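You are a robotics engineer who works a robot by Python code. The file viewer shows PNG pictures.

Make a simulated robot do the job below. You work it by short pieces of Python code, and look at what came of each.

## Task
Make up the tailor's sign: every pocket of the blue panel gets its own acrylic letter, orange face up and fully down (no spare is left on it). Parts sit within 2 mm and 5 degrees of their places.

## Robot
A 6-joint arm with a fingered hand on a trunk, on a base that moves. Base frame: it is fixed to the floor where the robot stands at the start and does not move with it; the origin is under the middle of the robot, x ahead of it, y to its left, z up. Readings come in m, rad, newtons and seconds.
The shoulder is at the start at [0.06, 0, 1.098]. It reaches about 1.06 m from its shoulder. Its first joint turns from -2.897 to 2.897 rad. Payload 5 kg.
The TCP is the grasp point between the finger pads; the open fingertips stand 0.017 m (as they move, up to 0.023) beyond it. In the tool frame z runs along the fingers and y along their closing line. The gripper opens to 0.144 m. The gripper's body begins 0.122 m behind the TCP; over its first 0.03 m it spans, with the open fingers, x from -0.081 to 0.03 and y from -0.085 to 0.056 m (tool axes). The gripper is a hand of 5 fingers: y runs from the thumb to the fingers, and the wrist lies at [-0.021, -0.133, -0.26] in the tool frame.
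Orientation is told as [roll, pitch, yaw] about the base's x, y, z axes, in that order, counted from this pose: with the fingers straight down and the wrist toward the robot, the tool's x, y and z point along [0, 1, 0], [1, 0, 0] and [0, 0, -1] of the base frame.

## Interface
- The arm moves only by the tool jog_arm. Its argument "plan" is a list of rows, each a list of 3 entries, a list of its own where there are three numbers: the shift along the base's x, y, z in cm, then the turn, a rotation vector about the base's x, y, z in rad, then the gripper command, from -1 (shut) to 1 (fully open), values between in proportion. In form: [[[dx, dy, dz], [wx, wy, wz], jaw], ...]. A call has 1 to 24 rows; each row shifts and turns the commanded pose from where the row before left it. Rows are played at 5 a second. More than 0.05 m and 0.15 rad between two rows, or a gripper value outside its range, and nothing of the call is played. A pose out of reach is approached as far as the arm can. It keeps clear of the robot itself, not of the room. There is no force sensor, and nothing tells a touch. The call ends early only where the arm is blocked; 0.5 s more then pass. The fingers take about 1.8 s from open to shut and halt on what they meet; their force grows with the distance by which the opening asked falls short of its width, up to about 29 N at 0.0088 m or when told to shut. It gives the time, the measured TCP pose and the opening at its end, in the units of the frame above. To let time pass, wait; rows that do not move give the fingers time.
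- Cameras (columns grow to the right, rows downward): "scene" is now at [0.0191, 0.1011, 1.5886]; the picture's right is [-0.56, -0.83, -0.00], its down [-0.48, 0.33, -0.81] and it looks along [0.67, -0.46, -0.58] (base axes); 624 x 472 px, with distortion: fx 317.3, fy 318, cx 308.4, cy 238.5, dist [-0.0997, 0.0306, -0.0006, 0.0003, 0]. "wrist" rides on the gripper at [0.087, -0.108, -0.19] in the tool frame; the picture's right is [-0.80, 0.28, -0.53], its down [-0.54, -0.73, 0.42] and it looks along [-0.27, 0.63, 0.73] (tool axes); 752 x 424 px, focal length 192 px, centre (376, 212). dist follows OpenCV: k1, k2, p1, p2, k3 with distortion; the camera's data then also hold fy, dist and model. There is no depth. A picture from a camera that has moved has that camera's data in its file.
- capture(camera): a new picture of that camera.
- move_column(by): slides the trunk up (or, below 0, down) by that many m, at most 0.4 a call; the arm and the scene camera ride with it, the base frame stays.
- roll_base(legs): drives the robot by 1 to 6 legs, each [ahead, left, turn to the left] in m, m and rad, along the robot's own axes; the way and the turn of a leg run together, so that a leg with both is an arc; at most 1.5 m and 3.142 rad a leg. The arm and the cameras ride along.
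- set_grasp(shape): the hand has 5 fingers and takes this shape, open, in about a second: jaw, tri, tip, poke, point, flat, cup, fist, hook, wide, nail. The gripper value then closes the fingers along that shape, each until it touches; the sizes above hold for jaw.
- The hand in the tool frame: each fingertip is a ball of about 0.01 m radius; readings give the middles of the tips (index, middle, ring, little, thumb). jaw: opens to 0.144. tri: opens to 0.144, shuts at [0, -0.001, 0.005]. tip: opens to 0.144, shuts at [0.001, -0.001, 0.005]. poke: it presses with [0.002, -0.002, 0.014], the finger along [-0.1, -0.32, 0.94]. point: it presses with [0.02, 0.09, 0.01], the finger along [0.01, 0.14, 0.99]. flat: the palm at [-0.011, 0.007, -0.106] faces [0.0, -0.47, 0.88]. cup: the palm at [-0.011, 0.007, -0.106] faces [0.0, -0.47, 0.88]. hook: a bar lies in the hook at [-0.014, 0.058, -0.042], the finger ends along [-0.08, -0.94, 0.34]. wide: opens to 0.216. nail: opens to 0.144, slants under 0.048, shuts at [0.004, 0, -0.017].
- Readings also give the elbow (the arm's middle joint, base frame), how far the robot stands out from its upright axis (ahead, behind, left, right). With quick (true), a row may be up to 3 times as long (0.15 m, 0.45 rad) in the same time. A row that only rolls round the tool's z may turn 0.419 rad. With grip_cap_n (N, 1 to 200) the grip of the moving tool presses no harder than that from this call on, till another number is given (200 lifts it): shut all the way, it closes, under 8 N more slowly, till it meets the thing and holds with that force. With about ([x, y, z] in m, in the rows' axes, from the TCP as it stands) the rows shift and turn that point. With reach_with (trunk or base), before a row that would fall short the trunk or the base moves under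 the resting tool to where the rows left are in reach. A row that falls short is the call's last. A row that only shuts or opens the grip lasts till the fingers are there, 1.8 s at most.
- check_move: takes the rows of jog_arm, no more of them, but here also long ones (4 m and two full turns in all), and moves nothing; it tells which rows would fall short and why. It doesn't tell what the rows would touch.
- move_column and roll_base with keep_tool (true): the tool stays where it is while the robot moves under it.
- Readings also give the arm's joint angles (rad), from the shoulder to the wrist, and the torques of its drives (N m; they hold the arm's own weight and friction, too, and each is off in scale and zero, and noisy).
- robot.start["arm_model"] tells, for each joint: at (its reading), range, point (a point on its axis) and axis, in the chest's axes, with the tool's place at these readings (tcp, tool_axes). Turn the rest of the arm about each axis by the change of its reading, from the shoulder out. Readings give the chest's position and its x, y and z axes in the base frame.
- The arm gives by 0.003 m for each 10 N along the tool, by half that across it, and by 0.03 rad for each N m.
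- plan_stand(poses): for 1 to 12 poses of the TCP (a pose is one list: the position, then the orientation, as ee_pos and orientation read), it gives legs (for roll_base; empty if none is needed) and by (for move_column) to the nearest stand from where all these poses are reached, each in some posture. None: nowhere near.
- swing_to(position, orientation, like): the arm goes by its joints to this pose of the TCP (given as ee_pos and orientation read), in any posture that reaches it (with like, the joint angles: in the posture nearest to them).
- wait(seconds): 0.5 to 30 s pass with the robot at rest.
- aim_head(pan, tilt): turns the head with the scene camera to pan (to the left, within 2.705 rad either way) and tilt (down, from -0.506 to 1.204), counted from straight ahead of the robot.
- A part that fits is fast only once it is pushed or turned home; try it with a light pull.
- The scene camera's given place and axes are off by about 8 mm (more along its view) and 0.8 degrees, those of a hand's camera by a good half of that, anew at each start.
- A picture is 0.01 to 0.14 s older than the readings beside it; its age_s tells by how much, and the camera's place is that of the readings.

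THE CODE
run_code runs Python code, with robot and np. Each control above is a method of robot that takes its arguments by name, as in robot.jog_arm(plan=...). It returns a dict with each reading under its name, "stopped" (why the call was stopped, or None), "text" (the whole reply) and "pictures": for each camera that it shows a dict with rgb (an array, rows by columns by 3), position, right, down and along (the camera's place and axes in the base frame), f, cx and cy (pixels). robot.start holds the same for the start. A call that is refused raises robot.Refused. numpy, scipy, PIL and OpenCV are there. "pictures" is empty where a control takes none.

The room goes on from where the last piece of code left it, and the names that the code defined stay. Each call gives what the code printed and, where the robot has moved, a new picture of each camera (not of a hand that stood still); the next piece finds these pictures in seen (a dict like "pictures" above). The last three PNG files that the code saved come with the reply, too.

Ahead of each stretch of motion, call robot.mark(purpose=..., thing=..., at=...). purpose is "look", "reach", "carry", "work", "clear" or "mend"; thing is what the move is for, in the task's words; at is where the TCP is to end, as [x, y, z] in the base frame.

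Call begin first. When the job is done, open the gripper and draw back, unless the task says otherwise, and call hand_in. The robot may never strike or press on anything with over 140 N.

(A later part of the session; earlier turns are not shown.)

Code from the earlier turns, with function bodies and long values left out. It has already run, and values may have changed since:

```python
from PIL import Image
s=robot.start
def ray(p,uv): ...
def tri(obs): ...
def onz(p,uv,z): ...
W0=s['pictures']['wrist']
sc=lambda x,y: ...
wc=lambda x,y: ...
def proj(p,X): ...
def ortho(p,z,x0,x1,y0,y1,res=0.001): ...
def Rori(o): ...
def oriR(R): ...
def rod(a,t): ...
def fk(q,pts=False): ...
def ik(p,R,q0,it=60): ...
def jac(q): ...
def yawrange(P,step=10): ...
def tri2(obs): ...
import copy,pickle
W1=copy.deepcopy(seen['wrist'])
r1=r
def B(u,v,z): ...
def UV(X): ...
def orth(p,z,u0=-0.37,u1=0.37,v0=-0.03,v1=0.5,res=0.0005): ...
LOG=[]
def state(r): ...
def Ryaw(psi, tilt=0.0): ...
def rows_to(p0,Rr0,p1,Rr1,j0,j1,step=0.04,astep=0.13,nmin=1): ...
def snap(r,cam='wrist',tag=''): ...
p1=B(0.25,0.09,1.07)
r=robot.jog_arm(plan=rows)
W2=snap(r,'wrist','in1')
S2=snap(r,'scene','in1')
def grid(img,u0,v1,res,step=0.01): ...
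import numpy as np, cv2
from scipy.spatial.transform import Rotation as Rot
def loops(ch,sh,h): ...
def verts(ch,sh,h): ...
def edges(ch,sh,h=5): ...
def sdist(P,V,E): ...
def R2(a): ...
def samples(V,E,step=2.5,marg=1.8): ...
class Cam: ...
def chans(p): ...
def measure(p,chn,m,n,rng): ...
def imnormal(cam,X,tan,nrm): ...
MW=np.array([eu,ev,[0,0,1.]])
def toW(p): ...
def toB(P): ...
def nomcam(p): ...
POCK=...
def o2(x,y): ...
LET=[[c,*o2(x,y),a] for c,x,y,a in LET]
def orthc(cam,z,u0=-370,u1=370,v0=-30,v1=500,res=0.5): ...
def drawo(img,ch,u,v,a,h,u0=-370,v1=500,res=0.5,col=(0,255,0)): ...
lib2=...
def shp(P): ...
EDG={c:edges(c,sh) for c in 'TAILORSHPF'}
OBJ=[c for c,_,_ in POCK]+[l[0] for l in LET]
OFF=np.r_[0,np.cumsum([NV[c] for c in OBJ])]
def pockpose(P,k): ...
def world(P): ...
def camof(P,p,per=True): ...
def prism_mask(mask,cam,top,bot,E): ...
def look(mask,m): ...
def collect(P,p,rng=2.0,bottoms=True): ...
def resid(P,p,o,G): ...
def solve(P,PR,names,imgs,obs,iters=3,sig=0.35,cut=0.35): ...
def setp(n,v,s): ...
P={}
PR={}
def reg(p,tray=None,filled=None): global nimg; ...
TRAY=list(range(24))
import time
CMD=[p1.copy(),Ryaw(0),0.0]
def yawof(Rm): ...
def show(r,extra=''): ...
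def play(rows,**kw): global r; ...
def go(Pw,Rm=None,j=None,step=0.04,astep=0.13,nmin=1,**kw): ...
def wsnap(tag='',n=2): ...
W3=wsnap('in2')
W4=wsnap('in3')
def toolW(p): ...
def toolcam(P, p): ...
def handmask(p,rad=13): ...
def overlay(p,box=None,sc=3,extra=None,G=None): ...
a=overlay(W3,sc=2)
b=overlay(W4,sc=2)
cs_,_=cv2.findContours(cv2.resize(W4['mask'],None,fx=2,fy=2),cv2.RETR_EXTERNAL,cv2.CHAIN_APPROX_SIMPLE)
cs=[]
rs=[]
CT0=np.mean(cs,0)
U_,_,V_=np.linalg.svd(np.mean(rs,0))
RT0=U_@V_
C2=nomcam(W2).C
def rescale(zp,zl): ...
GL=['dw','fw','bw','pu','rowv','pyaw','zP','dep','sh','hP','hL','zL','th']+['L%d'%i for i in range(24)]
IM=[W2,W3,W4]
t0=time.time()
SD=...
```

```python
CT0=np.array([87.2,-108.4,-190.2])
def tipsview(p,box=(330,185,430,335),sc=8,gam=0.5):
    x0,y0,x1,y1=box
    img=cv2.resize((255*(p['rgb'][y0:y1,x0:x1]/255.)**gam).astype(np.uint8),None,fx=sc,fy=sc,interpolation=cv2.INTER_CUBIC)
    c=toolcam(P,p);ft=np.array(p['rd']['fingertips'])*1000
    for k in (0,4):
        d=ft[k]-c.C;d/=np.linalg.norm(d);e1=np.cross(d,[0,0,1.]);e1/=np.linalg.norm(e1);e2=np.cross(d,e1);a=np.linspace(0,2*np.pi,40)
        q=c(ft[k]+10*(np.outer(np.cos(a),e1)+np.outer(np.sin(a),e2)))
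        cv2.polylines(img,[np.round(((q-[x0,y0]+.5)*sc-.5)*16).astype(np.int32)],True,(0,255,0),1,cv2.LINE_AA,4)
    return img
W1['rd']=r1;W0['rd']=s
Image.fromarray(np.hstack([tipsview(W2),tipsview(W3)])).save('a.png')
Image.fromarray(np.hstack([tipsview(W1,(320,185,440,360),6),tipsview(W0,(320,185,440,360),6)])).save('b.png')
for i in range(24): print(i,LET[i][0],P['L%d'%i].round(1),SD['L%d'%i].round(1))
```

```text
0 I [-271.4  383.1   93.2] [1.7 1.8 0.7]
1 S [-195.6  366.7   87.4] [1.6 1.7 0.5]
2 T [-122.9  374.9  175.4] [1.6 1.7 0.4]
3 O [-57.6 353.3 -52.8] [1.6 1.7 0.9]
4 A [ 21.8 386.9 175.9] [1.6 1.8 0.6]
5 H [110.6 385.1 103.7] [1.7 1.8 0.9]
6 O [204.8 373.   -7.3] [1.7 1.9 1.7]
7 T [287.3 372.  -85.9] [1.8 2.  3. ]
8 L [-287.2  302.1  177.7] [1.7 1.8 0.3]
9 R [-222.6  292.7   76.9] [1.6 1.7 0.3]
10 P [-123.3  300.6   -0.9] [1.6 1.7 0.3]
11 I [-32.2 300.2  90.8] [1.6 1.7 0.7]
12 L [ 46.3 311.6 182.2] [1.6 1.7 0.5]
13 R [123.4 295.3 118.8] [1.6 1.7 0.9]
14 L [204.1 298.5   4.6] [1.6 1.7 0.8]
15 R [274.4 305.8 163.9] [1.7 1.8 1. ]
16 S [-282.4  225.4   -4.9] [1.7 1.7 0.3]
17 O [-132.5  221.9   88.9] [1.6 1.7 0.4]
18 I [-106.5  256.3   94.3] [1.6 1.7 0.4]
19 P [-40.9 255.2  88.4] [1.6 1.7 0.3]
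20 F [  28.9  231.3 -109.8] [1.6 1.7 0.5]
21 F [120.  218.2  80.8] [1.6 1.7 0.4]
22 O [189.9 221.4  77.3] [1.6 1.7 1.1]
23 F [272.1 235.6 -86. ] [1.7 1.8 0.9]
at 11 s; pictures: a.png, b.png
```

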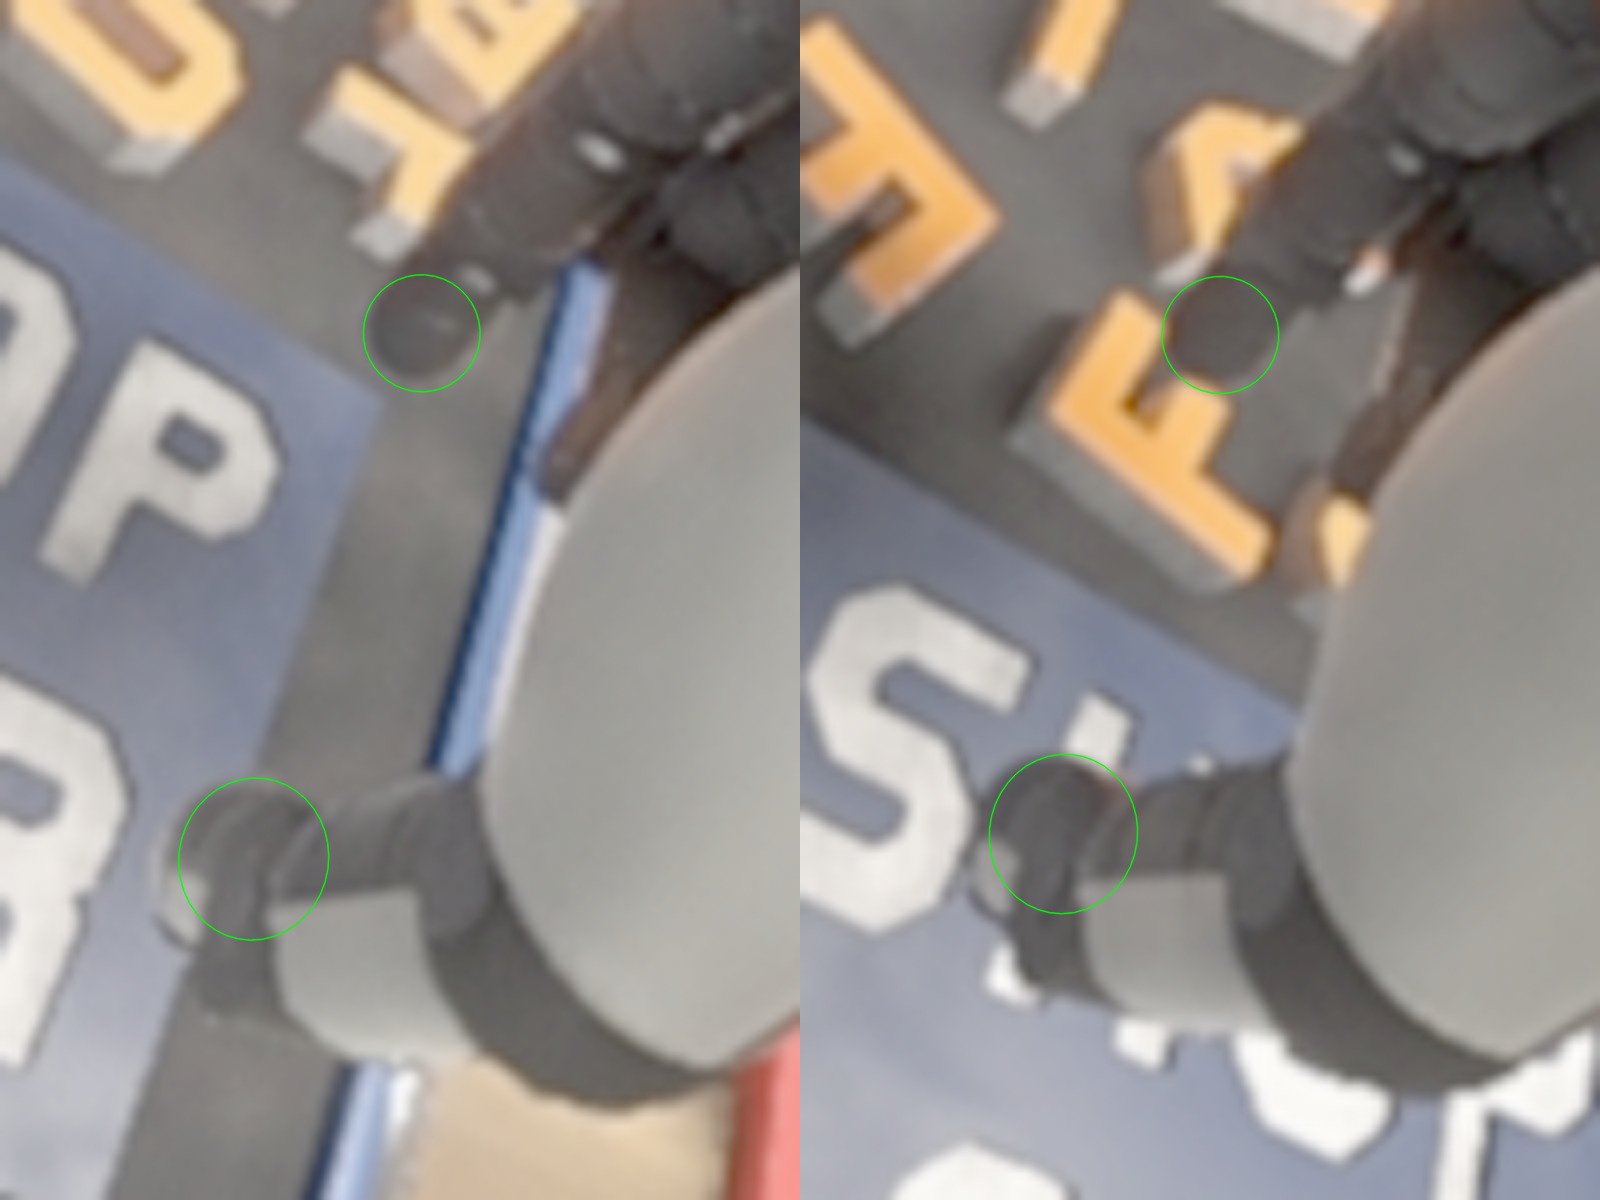

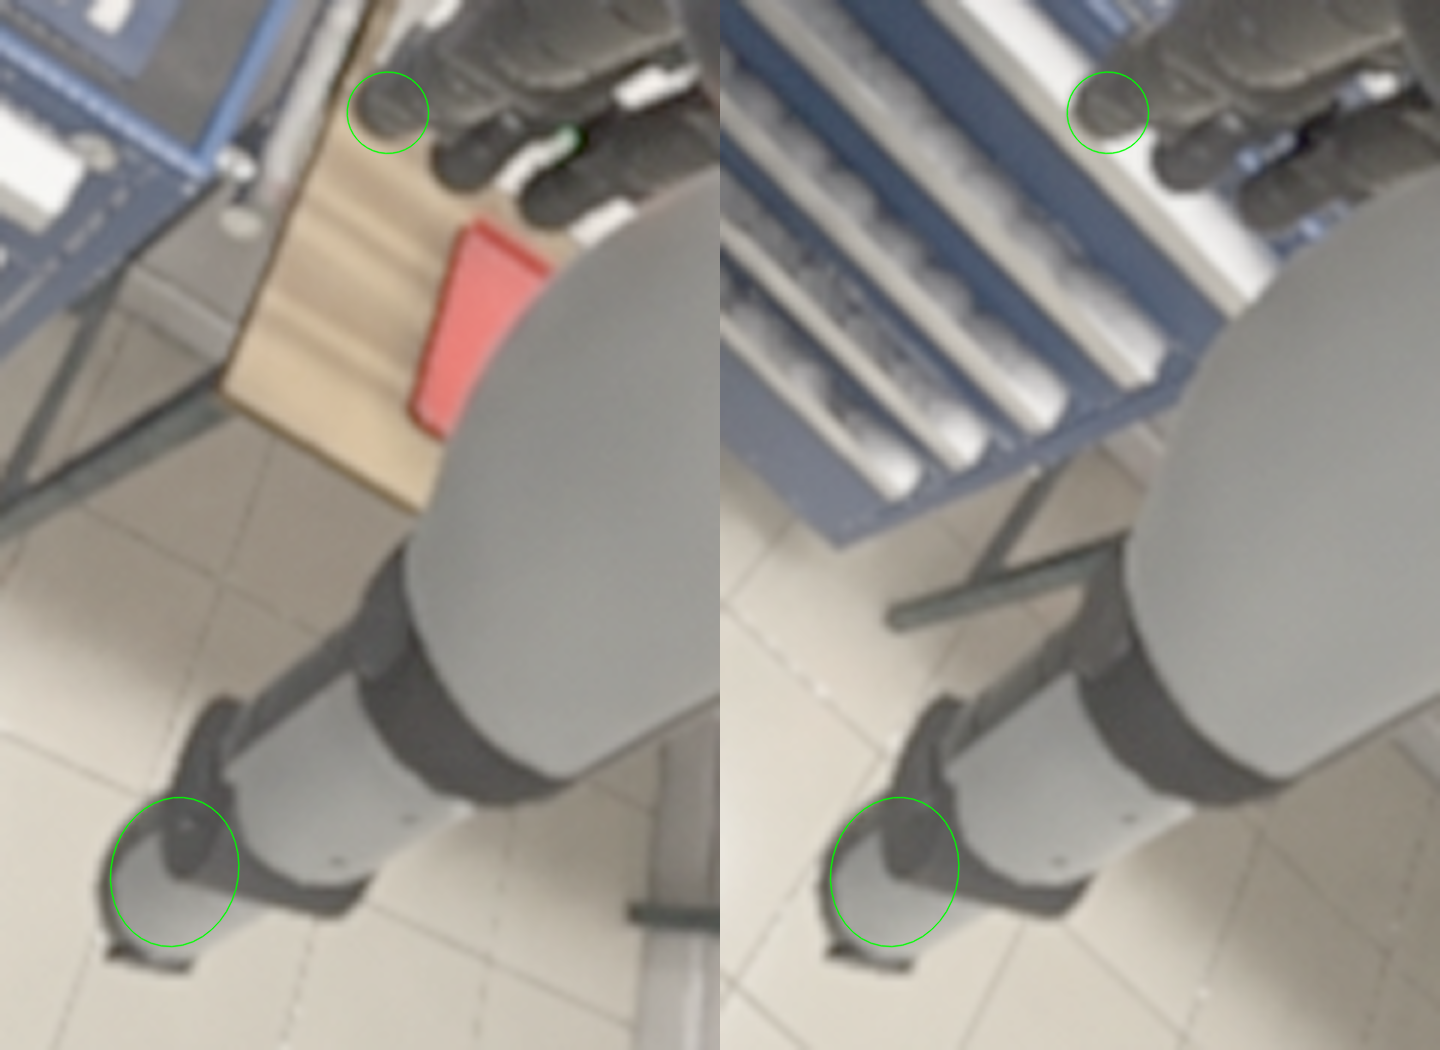

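```python
cS=nomcam(S2);print('shelf post foot',cS.onz([(200,437)],0))
def triW(obs):
    A=np.zeros((3,3));b=np.zeros(3)
    for p,uv in obs:
        c=camof(P,p);d=c.rays([uv])[0];M=np.eye(3)-np.outer(d,d);A+=M;b+=M@c.C
    return np.linalg.solve(A,b)
print('rim back-left outer',triW([(W3,(212.5,19)),(W4,(273,91))]))
print('rim back-left inner',triW([(W3,(212.5,24)),(W4,(273,96))]))
o=orthc(camof(P,W2),975,150,380,-30,500,0.5);o4=orthc(camof(P,W4),975,-380,-50,-30,500,0.5)
Image.fromarray(np.hstack([grid(o4,-.38,.5,.0005,.02),grid(o,.15,.5,.0005,.02)])).save('a.png')
sh=shp(P);HL=5.6
def com(ch):
    A=0;c=np.zeros(2)
    for l in loops(ch,sh,HL):
        l=np.array(l);m=np.roll(l,-1,0);cr=l[:,0]*m[:,1]-m[:,0]*l[:,1];A+=cr.sum()/2;c+=((l+m)*cr[:,None]).sum(0)/6
    return c/A,A
for c in EDG: print(c,com(c))
```

```text
shelf post foot [[-549.9995   25.4405    0.    ]]
rim back-left outer [-337.0833  442.2863  972.4209]
rim back-left inner [-332.0523  435.4354  968.5596]
T (array([-0.    ,  7.4711]), np.float64(941.6471077063866))
A (array([-0.    ,  0.8234]), np.float64(1551.268438924472))
I (array([0., 0.]), np.float64(628.2126848033162))
L (array([-6.8823, -6.8823]), np.float64(906.0249699776864))
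O (array([0., 0.]), np.float64(1470.1226624361707))
R (array([-0.5776,  2.0006]), np.float64(1585.3383287021943))
S (array([-0., -0.]), np.float64(1406.2244005359248))
H (array([-0.,  0.]), np.float64(1444.419792509703))
P (array([-3.7907,  5.7989]), np.float64(1299.8820965228138))
F (array([-5.0083,  5.5567]), np.float64(1122.1726136860784))
at 11 s; pictures: a.png
```

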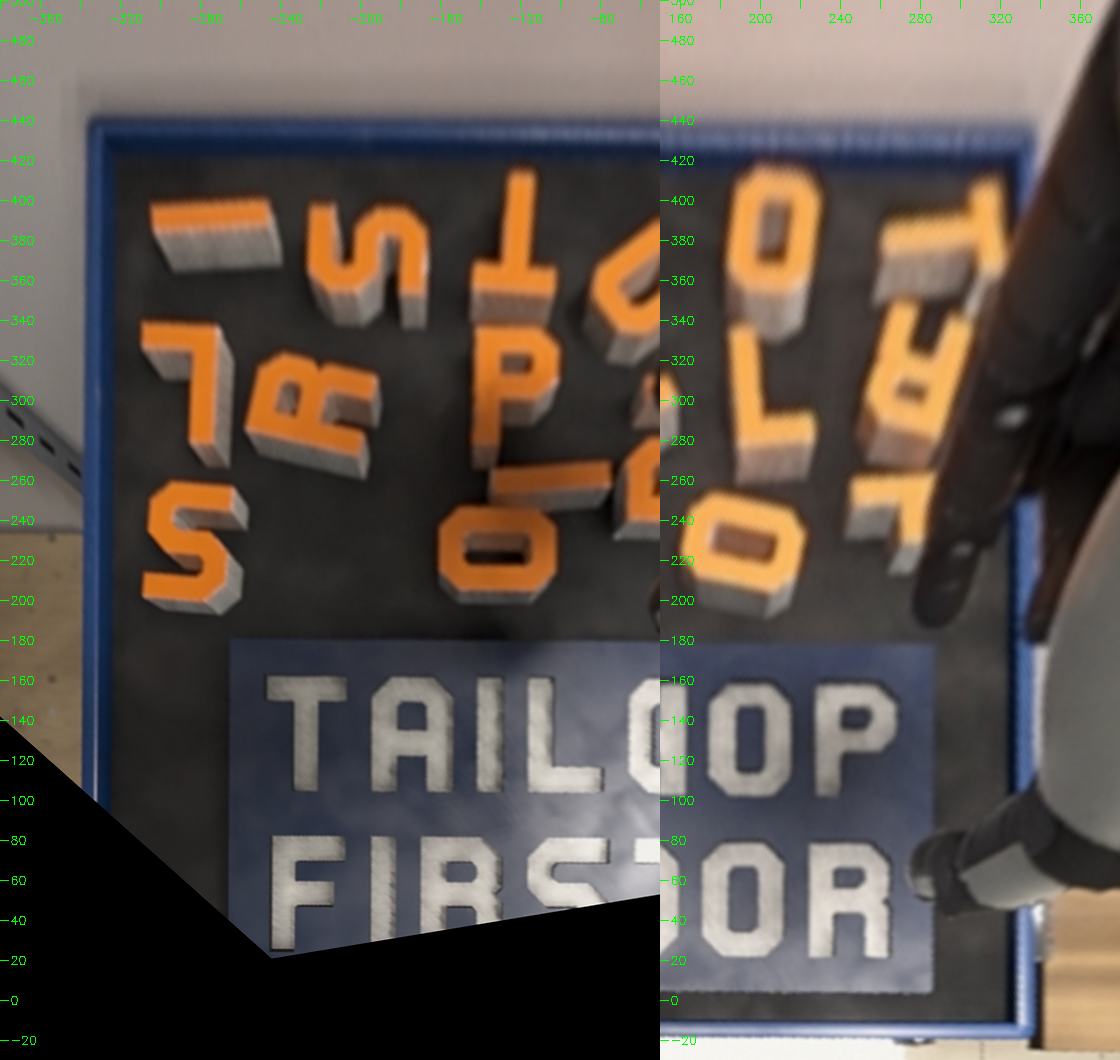

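```python
lib3=r'''
def T_(Rm,t): T=np.eye(4);T[:3,:3]=Rm;T[:3,3]=t;return T
def Rz(a): return Rot.from_euler('z',a,degrees=True).as_matrix()
def camT(c): return T_(c.R.T,c.C)
def app(T,X): return np.asarray(X)@T[:3,:3].T+T[:3,3]
inv=np.linalg.inv
RW0=np.array([[-1,0,0],[0,1,0],[0,0,-1.]]).T     # tool axes in the work frame at yaw 0
PC=np.array([0,-0.5,4.9])
def cmdT(): return T_(MW@CMD[1],toW(CMD[0]))
def letT(i): q=P['L%d'%i];return T_(Rz(q[2]),[q[0],q[1],P['zL'][0]])
def pockT(k,up=0.,flip=0):
    q=pockpose(P,k);return T_(Rz(q[2]+flip),[q[0],q[1],P['zP'][0]+P['th'][0]+up])   # up: bottom above the panel top
def graspT(g):
    """tool in the letter frame"""
    Rm=Rz(g['psi'])@RW0@Rot.from_euler('y',g.get('tilt',0),degrees=True).as_matrix()
    Rm=Rz(g['psi'])@RW0@Rot.from_euler('x',g.get('lev',-np.degrees(np.arctan(2.3/(g['w']+20)))),degrees=True).as_matrix()@Rot.from_euler('y',g.get('tilt',0),degrees=True).as_matrix()
    return T_(Rm,np.array([g['x'],g['y'],-g.get('d',5.5)])-Rm@PC)
def jaw(w): return float(np.clip(w/71.0-1,-1,1))
def up(T,dz): T=T.copy();T[2,3]+=dz;return T
def seg(T0,T1,j0,j1,step=40,astep=0.13,nmin=1):
    return rows_to(toB(T0[:3,3]),MW.T@T0[:3,:3],toB(T1[:3,3]),MW.T@T1[:3,:3],j0,j1,step/1000,astep,nmin)
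def toolT(p):
    """tool pose by vision"""
    return camT(camof(P,p))@inv(camT(toolcam(P,p)))
def locate(p,letters=(),quiet=False,skip=()):
    if 'mask' not in p: p['mask']=handmask(p,15)
    p['skip']=list(skip)
    PR[p['id']]=(np.zeros(6),np.array([.8,.8,.8,3,3,3.]))
    for rng,cut in ((3,.7),(2,.35),(1.5,.3)):
        o=collect(P,p,rng,False);SD,res=solve(P,PR,[p['id']]+['L%d'%i for i in letters],[p],[o],2,cut=cut)
    if not quiet: print('loc',p['id'],'n',(o['k']<20).sum(),(o['k']>=20).sum(),'med %.3f'%np.median(np.abs(res[0])),P[p['id']].round(2),[(i,P['L%d'%i].round(2)) for i in letters])
    return o,res[0]
def clearance(i,g,op,tray=None):
    T=letT(i)@graspT(g);out=[]
    for sgn,rad in ((1,9.5),(-1,12)):
        ys=np.linspace(g['w']/2+10,op/2+10,3);q=app(T,PC+sgn*np.outer(ys,[0,1,0]))[:,:2];best=(1e9,None)
        for k in (TRAY if tray is None else tray):
            if k==i: continue
            c=LET[k][0];qq=P['L%d'%k];d=sdist(q,verts(c,sh,HL)@R2(qq[2]).T+qq[:2],EDG[c]).min()-rad
            if d<best[0]: best=(round(float(d),1),k)
        out.append(best);out.append(('rim',round(float(min(326-np.abs(q[:,0]).max(),431-q[:,1].max())-rad),1)))
        out.append(('panel',round(float(q[:,1].min()-180-rad),1)))
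    return out
'''
open('lib3.py','w').write(lib3);exec(lib3)
print(cmdT(), MW@Ryaw(0))
i=9;g=dict(x=0,y=1.5,psi=-90,w=39.2)
print(clearance(i,g,53))
Tg=letT(i)@graspT(g);Th=up(Tg,32);print(Tg)
rows=seg(cmdT(),Th,CMD[2],jaw(53))
print(robot.check_move(plan=rows)['text'])
robot.mark(purpose='reach',thing='letter R',at=toB(Tg[:3,3]).tolist())
play(rows);W5=wsnap('hoverR');o,res=locate(W5,[9])
print(toolT(W5)-cmdT())
Image.fromarray(overlay(W5,(250,150,500,400),5)).save('a.png')
```

```text
[[  -1.   -0.    0.  -70.]
 [   0.    1.    0.  215.]
 [   0.    0.   -1. 1052.]
 [   0.    0.    0.    1.]] [[-1. -0.  0.]
 [ 0.  1.  0.]
 [ 0.  0. -1.]]
[(9.9, 1), ('rim', 92.9), ('panel', 132.3), (16.7, 16), ('rim', 81.7), ('panel', 65.5)]
[[  -0.974     0.2266    0.0088 -224.0012]
 [   0.2267    0.9732    0.0378  293.3406]
 [   0.        0.0388   -0.9992  983.0991]
 [   0.        0.        0.        1.    ]]
every row is in reach
fingertips at the last pose, as now bent (base frame): [[0.963, -0.191, 1.011], [0.916, -0.18, 1.082], [0.902, -0.197, 1.094], [0.893, -0.211, 1.103], [0.895, -0.154, 1.01]]
t 12.0 tcp [-224.6  294.4 1013.7] yaw -12.9 err mm [-0.6  1.  -1.4] mrad [-2. -6.  3.] gap 55.1 idx [ 1.3 38.3  5.5] thb [ -0.5 -39.4   3.5] stop None 
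loc i5 n 188 494 med 0.179 [0.   0.15 0.35 1.26 2.82 0.28] [(9, array([-224.,  294.,   85.]))]
[[-0.0005 -0.0026  0.0038 -0.28  ]
 [-0.0024  0.0006 -0.0002  0.6808]
 [-0.0038  0.0007  0.     -0.4478]
 [ 0.      0.      0.      0.    ]]
at 12 s; pictures: scene, wrist, a.png
```

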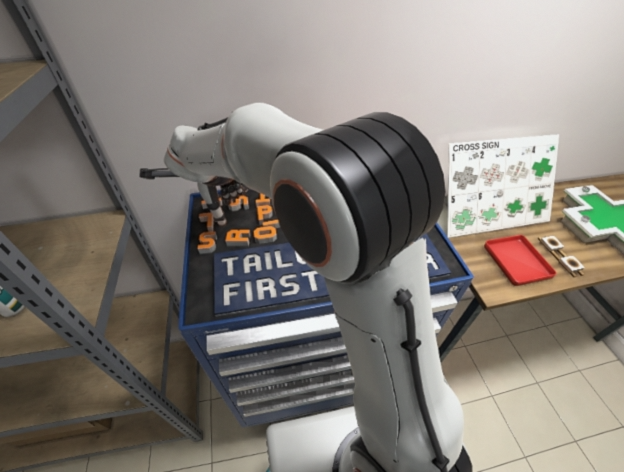

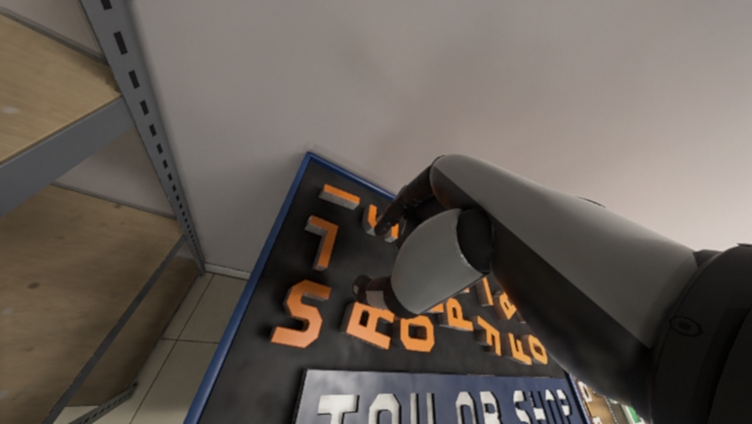

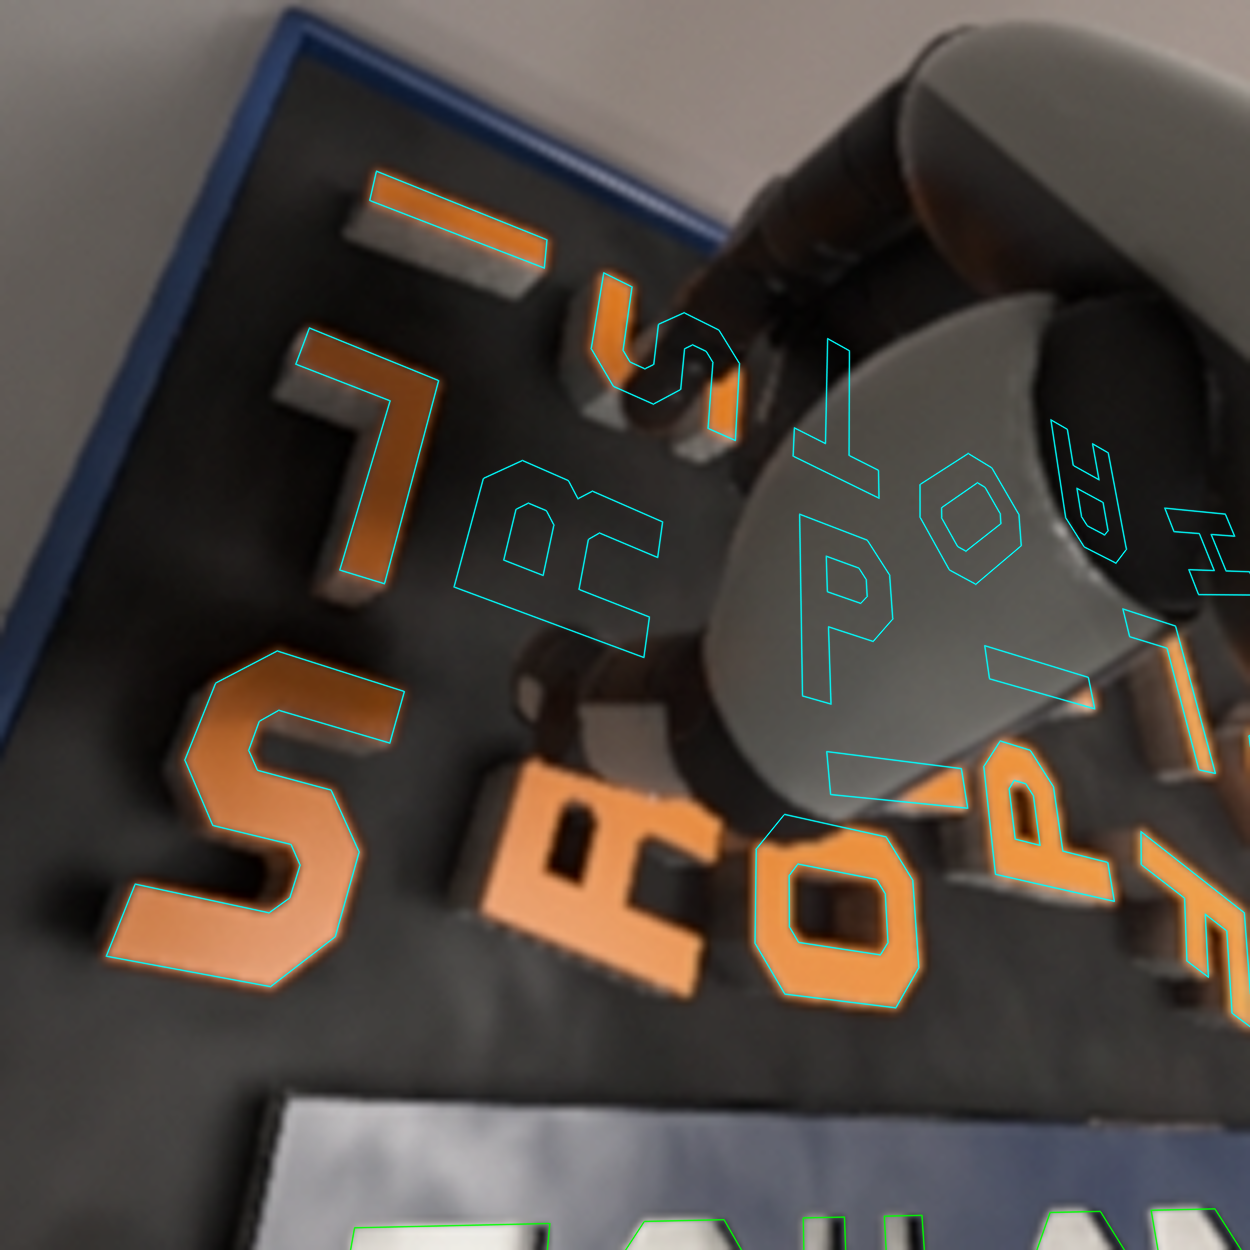

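```python
lib2=lib2.replace("(vi>90)&(vi-vo>50)&(g>18)&(wid>2.5)","(vi>45)&(vi-vo>0.5*vi)&(g>0.2*vi)&(wid>2.5)").replace("(vi>105)&(vi-vo>45)&(g>18)","(vi>70)&(vi-vo>30)&(g>13)")
exec(lib2);open('lib2.py','w').write(lib2)
c5=camof(P,W5)
print('wall foot',c5.onz([(210,272),(240,279)],0))
pts=c5.onz([(250+483/5,150+908/5),(250+693/5,150+997/5)],P['zL'][0]);print(pts)
d=pts[0]-pts[1];a=np.degrees(np.arctan2(d[1],d[0]))-90;cen=pts.mean(0)[:2]+R2(a)@[19.6,0];print(a,cen)
OLD9=P['L9'].copy()
for p in (W2,W3,W4,S2): p['tray'].remove(9)
setp('L9',[*cen,a],[10,10,10])
o,res=locate(W5,[9])
for k in np.unique(o['k']): print(k,OBJ[k],(o['k']==k).sum(),np.median(np.abs(res[o['k']==k])).round(2),end=' | ')
Image.fromarray(overlay(W5,(250,150,600,424),4)).save('a.png')
Image.fromarray(seen['scene']['rgb'][170:330,170:330]).resize((960,960),Image.LANCZOS).save('b.png')
```

```text
wall foot [[-511.8431  432.9712    0.    ]
 [-383.8064  428.1482    0.    ]]
[[-233.4736  212.4655  983.6834]
 [-177.9735  200.2491  983.6834]]
77.58636179377484 [-201.5101  225.4991]
loc i5 n 196 619 med 0.183 [-0.19  0.23  0.34  1.41  3.15 -0.16] [(9, array([-203.59,  225.35,   78.5 ]))]
0 T 26 0.14 | 1 A 24 0.06 | 2 I 17 0.05 | 3 L 18 0.05 | 4 O 29 0.1 | 5 R 22 0.09 | 6 S 24 0.17 | 7 H 10 0.19 | 8 O 6 0.18 | 9 P 20 0.28 | 20 I 48 0.1 | 21 S 31 0.17 | 28 L 65 0.16 | 29 R 65 0.13 | 32 L 30 0.37 | 33 R 32 0.21 | 36 S 80 0.38 | 37 O 57 0.38 | 39 P 55 0.11 | 40 F 66 0.25 | 41 F 57 0.21 | 42 O 33 0.21 |
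at 12 s; pictures: a.png, b.png
```

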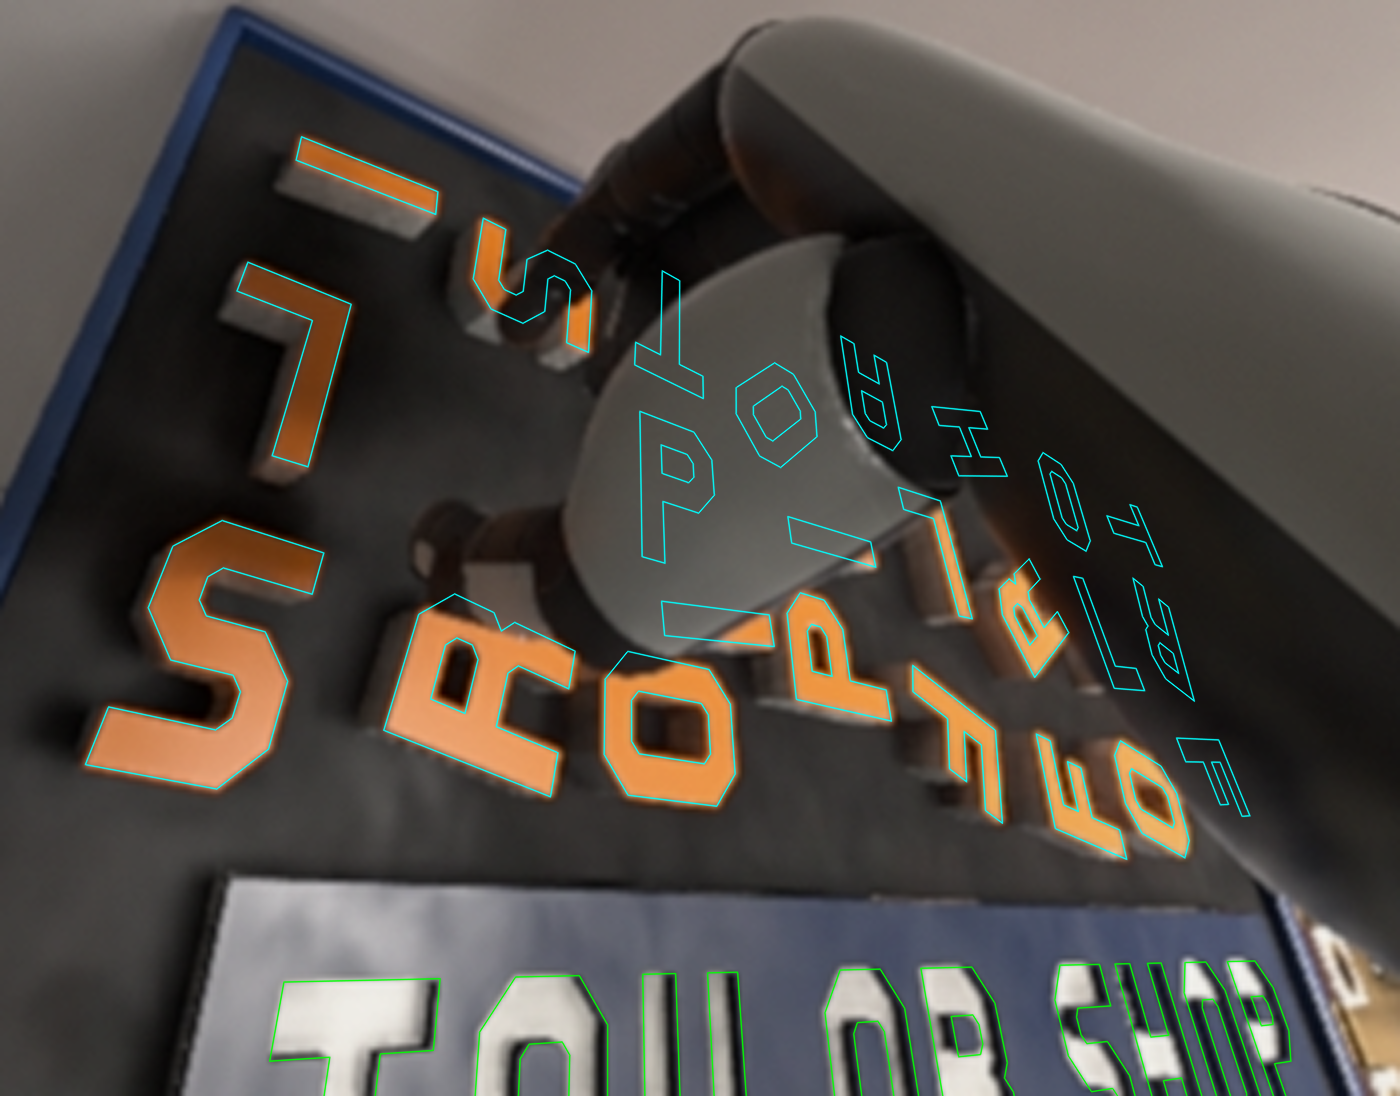

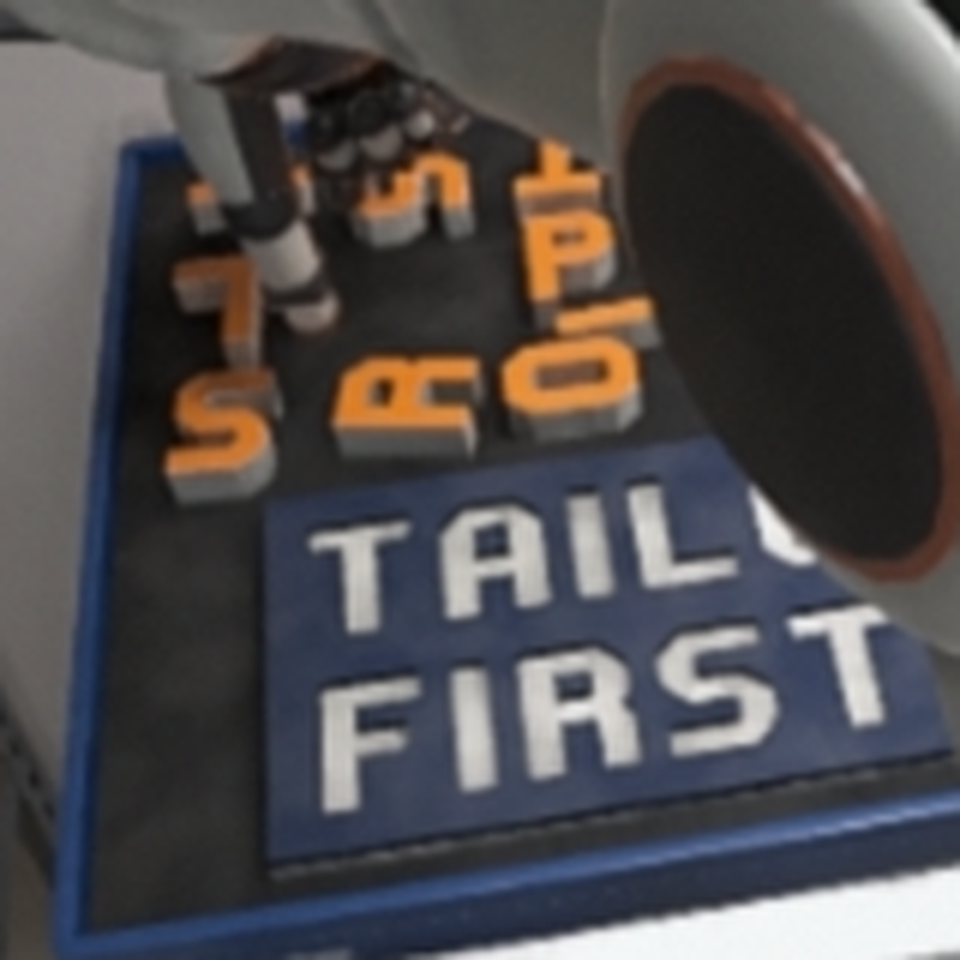

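```python
def ba(IM,letters,extra=(),rngs=((2,.35),(1.5,.3)),verbose=True):
    global sh
    for p in IM: PR[p['id']]=(np.zeros(6),np.array([.4,.4,.4,1.8,1.8,1.8]))
    names=GL[:13]+list(extra)+['L%d'%i for i in letters]+[p['id'] for p in IM]
    for rng,cut in rngs:
        obs=[collect(P,p,rng,True) for p in IM]
        SD,res=solve(P,PR,names,IM,obs,2,cut=cut)
    sh=shp(P)
    if verbose:
        print([(len(x),round(float(np.median(np.abs(x))),3)) for x in res])
        for n in GL[:13]+list(extra)+[p['id'] for p in IM]:
            if n!='pu': print(n,P[n].round(4 if n=='fw' else 2),SD[n].round(2)[:6])
    return obs,res
PR['bw']=(np.zeros(5),np.full(5,.5))
obs,res=ba([W2,W3,W4,W5],range(24))
print(P['L9'])
for p,o,rs_ in zip([W2,W3,W4,W5],obs,res): print([round(float(np.median(rs_[o['ty']==t])),2) if (o['ty']==t).any() else None for t in range(5)])
c5=camof(P,W5)
print(c5.onz([(250+228/4-.5,150+877/4-.5),(250+500/4-.5,150+886/4-.5)],P['zP'][0]))
Image.fromarray(grid(orthc(c5,P['zP'][0],-300,-100,140,260,0.2),-.3,.26,.0002)).save('a.png')
Image.fromarray(tipsview(W5,(330,185,430,335),8,0.4)).save('b.png')
```

```text
[(2775, 0.096), (2579, 0.09), (1963, 0.104), (902, 0.161)]
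dw [-1.38 -1.5  -0.47 -7.08  3.09  2.02] [2.03 1.92 2.42 1.23 1.17 1.28]
fw [0.0016] [0.]
bw [0.36 0.22 0.39 0.14 0.19] [0.03 0.03 0.05 0.05 0.13]
rowv [132.09  51.92] [1.54 1.59]
pyaw [-0.36] [0.07]
zP [976.91] [2.99]
dep [5.35] [0.06]
sh [13.99 22.45  6.19 12.39  6.93 -4.51] [0.02 0.03 0.04 0.04 0.11 0.07]
hP [6.25] [0.03]
hL [5.64] [0.06]
zL [983.61] [2.99]
th [19.64] [0.34]
i1 [ 0.56 -0.14 -0.11 -0.3  -0.91 -0.76] [0.32 0.32 0.29 0.95 0.95 0.91]
i3 [-0.6  -0.24 -0.08 -0.95 -0.91  0.03] [0.23 0.23 0.22 0.94 0.94 0.91]
i4 [ 0.1   0.26 -0.02 -0.06  0.09  0.89] [0.26 0.27 0.24 0.98 0.96 0.91]
i5 [-0.07  0.09  0.21  0.67  2.01  0.02] [0.34 0.34 0.3  1.08 1.02 0.95]
[-203.4103  225.4149   78.5288]
[-0.02, -0.02, -0.01, 0.01, 0.04]
[-0.0, 0.0, 0.04, 0.04, -0.01]
[0.03, 0.01, -0.01, -0.02, -0.08]
[-0.02, -0.05, -0.13, -0.17, -0.09]
[[-265.5733  180.4568  976.9084]
 [-191.0795  180.1543  976.9084]]
at 12 s; pictures: a.png, b.png
```

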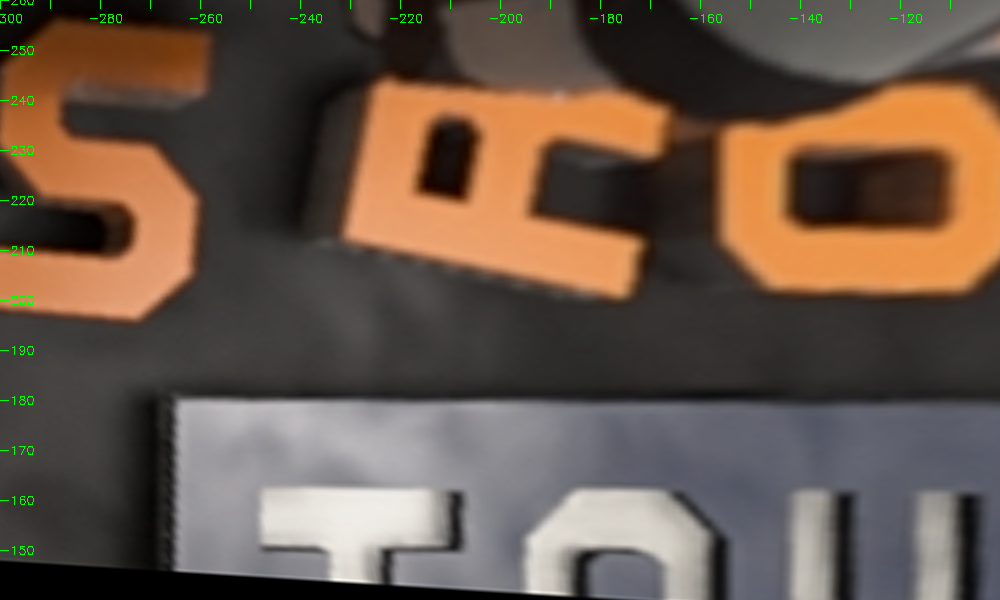

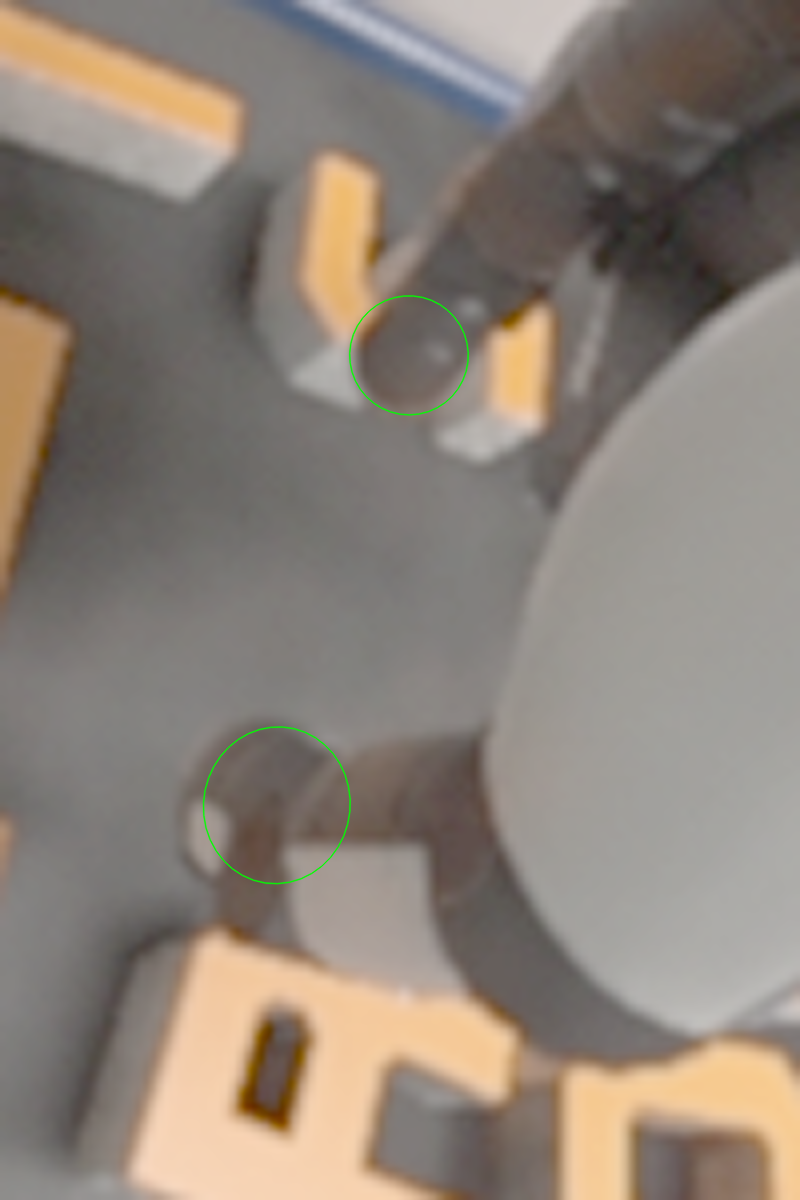

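```python
i=9;g=dict(x=2.0,y=2.5,psi=-90,w=39.2,d=5.5)
Tg=letT(i)@graspT(g);Th=up(Tg,22)
robot.mark(purpose='reach',thing='letter R',at=toB(Tg[:3,3]).tolist())
play(seg(cmdT(),Th,CMD[2],jaw(47),step=30));W6=wsnap('hoverR2');o,res=locate(W6,[9])
def rel(T,Tref):
    """T against Tref: shift in the work frame and turn in mrad"""
    return (T[:3,3]-Tref[:3,3]).round(2),(Rot.from_matrix(T[:3,:3]@Tref[:3,:3].T).as_rotvec()*1e3).round(1)
print(rel(toolT(W6),cmdT()))
ft=np.array(r['fingertips'])*1000
print('tips in letter frame',app(inv(letT(9))@toolT(W6),ft[[0,4]]),'work',app(toolT(W6),ft[[0,4]]))
Image.fromarray(overlay(W6,(280,170,480,370),6)).save('a.png')
```

```text
t 13.1 tcp [-206.4  227.5 1006.1] yaw -11.5 err mm [-1.  -0.7  1.1] mrad [ 0. -0. -1.] gap 47.9 idx [ 1.  30.8  5.5] thb [ -0.3 -32.    2.5] stop None 
loc i6 n 470 408 med 0.126 [-1.19  1.27 -1.1   2.08  2.18 -1.  ] [(9, array([-202.79,  225.67,   77.88]))]
(array([-1.09, -0.76, -0.07]), array([ 1.1, -0.3,  1.2]))
tips in letter frame [[ 31.9117   5.3752  17.0768]
 [-30.9369   3.2906  17.5679]] work [[-201.3428  257.9961 1000.6908]
 [-212.5003  196.1108 1001.1819]]
at 13 s; pictures: scene, wrist, a.png
```

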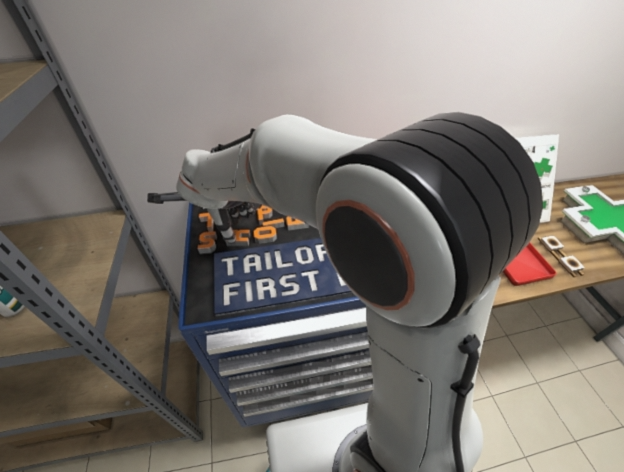

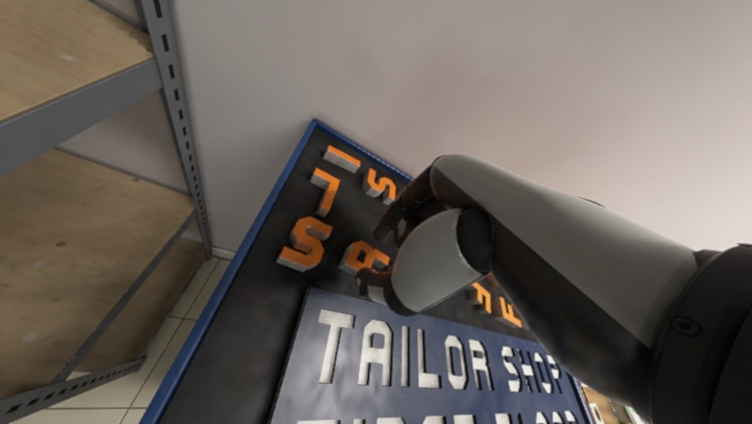

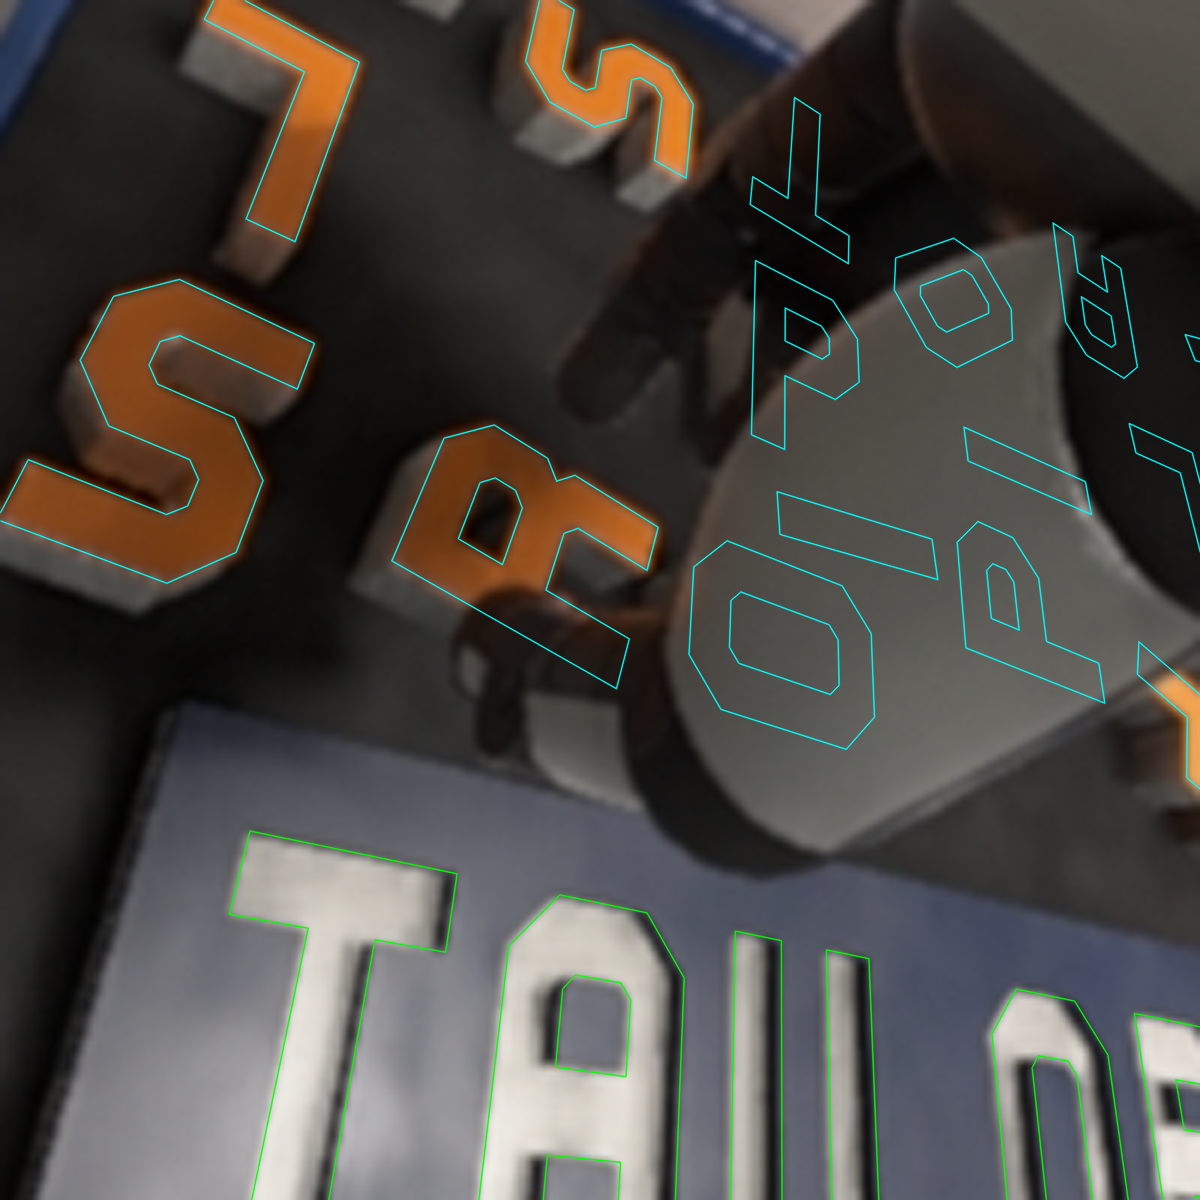

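```python
Image.fromarray(np.hstack([tipsview(W6,(330,185,430,335),8,0.4),tipsview(W4,(330,185,430,335),8,0.4)])).save('a.png')
print(r['text'])
```

```text
t: 13.1
ee_pos: [0.8612, -0.1729, 1.0061]
orientation: [0.0, -0.039, -0.465]
finger_gap: 0.0479
shape: tip
fingertips: [[0.001, 0.0308, 0.0055], [-0.0126, -0.0048, -0.0682], [-0.0353, -0.0098, -0.0802], [-0.0521, -0.0127, -0.0877], [-0.0003, -0.032, 0.0025]]
joint angles: [-0.468, 0.166, 0.0, 1.951, -0.944, 0.691, 1.044]
joint torques: [-0.3, -33.78, 0.54, -17.05, -1.88, -1.25, 0.29]
elbow: [0.3577, -0.2054, 1.4416]
joints allow a turn about the tool's z of: [2.443, -0.349]
trunk travel left (down, up): [-0.507, 0.083]
robot x, y, heading: [0.2084, -0.2066, -0.265]
stands out: [0.692, 0.319, 0.336, 0.319]
chest position: [0.2068, -0.2071, 1.0977]
chest axes: [[0.9649, -0.2627, -0.0008], [0.2627, 0.9649, -0.001], [0.0011, 0.0007, 1.0]]
head pan, tilt: [-0.201, 0.799]
at 13 s; pictures: a.png
```

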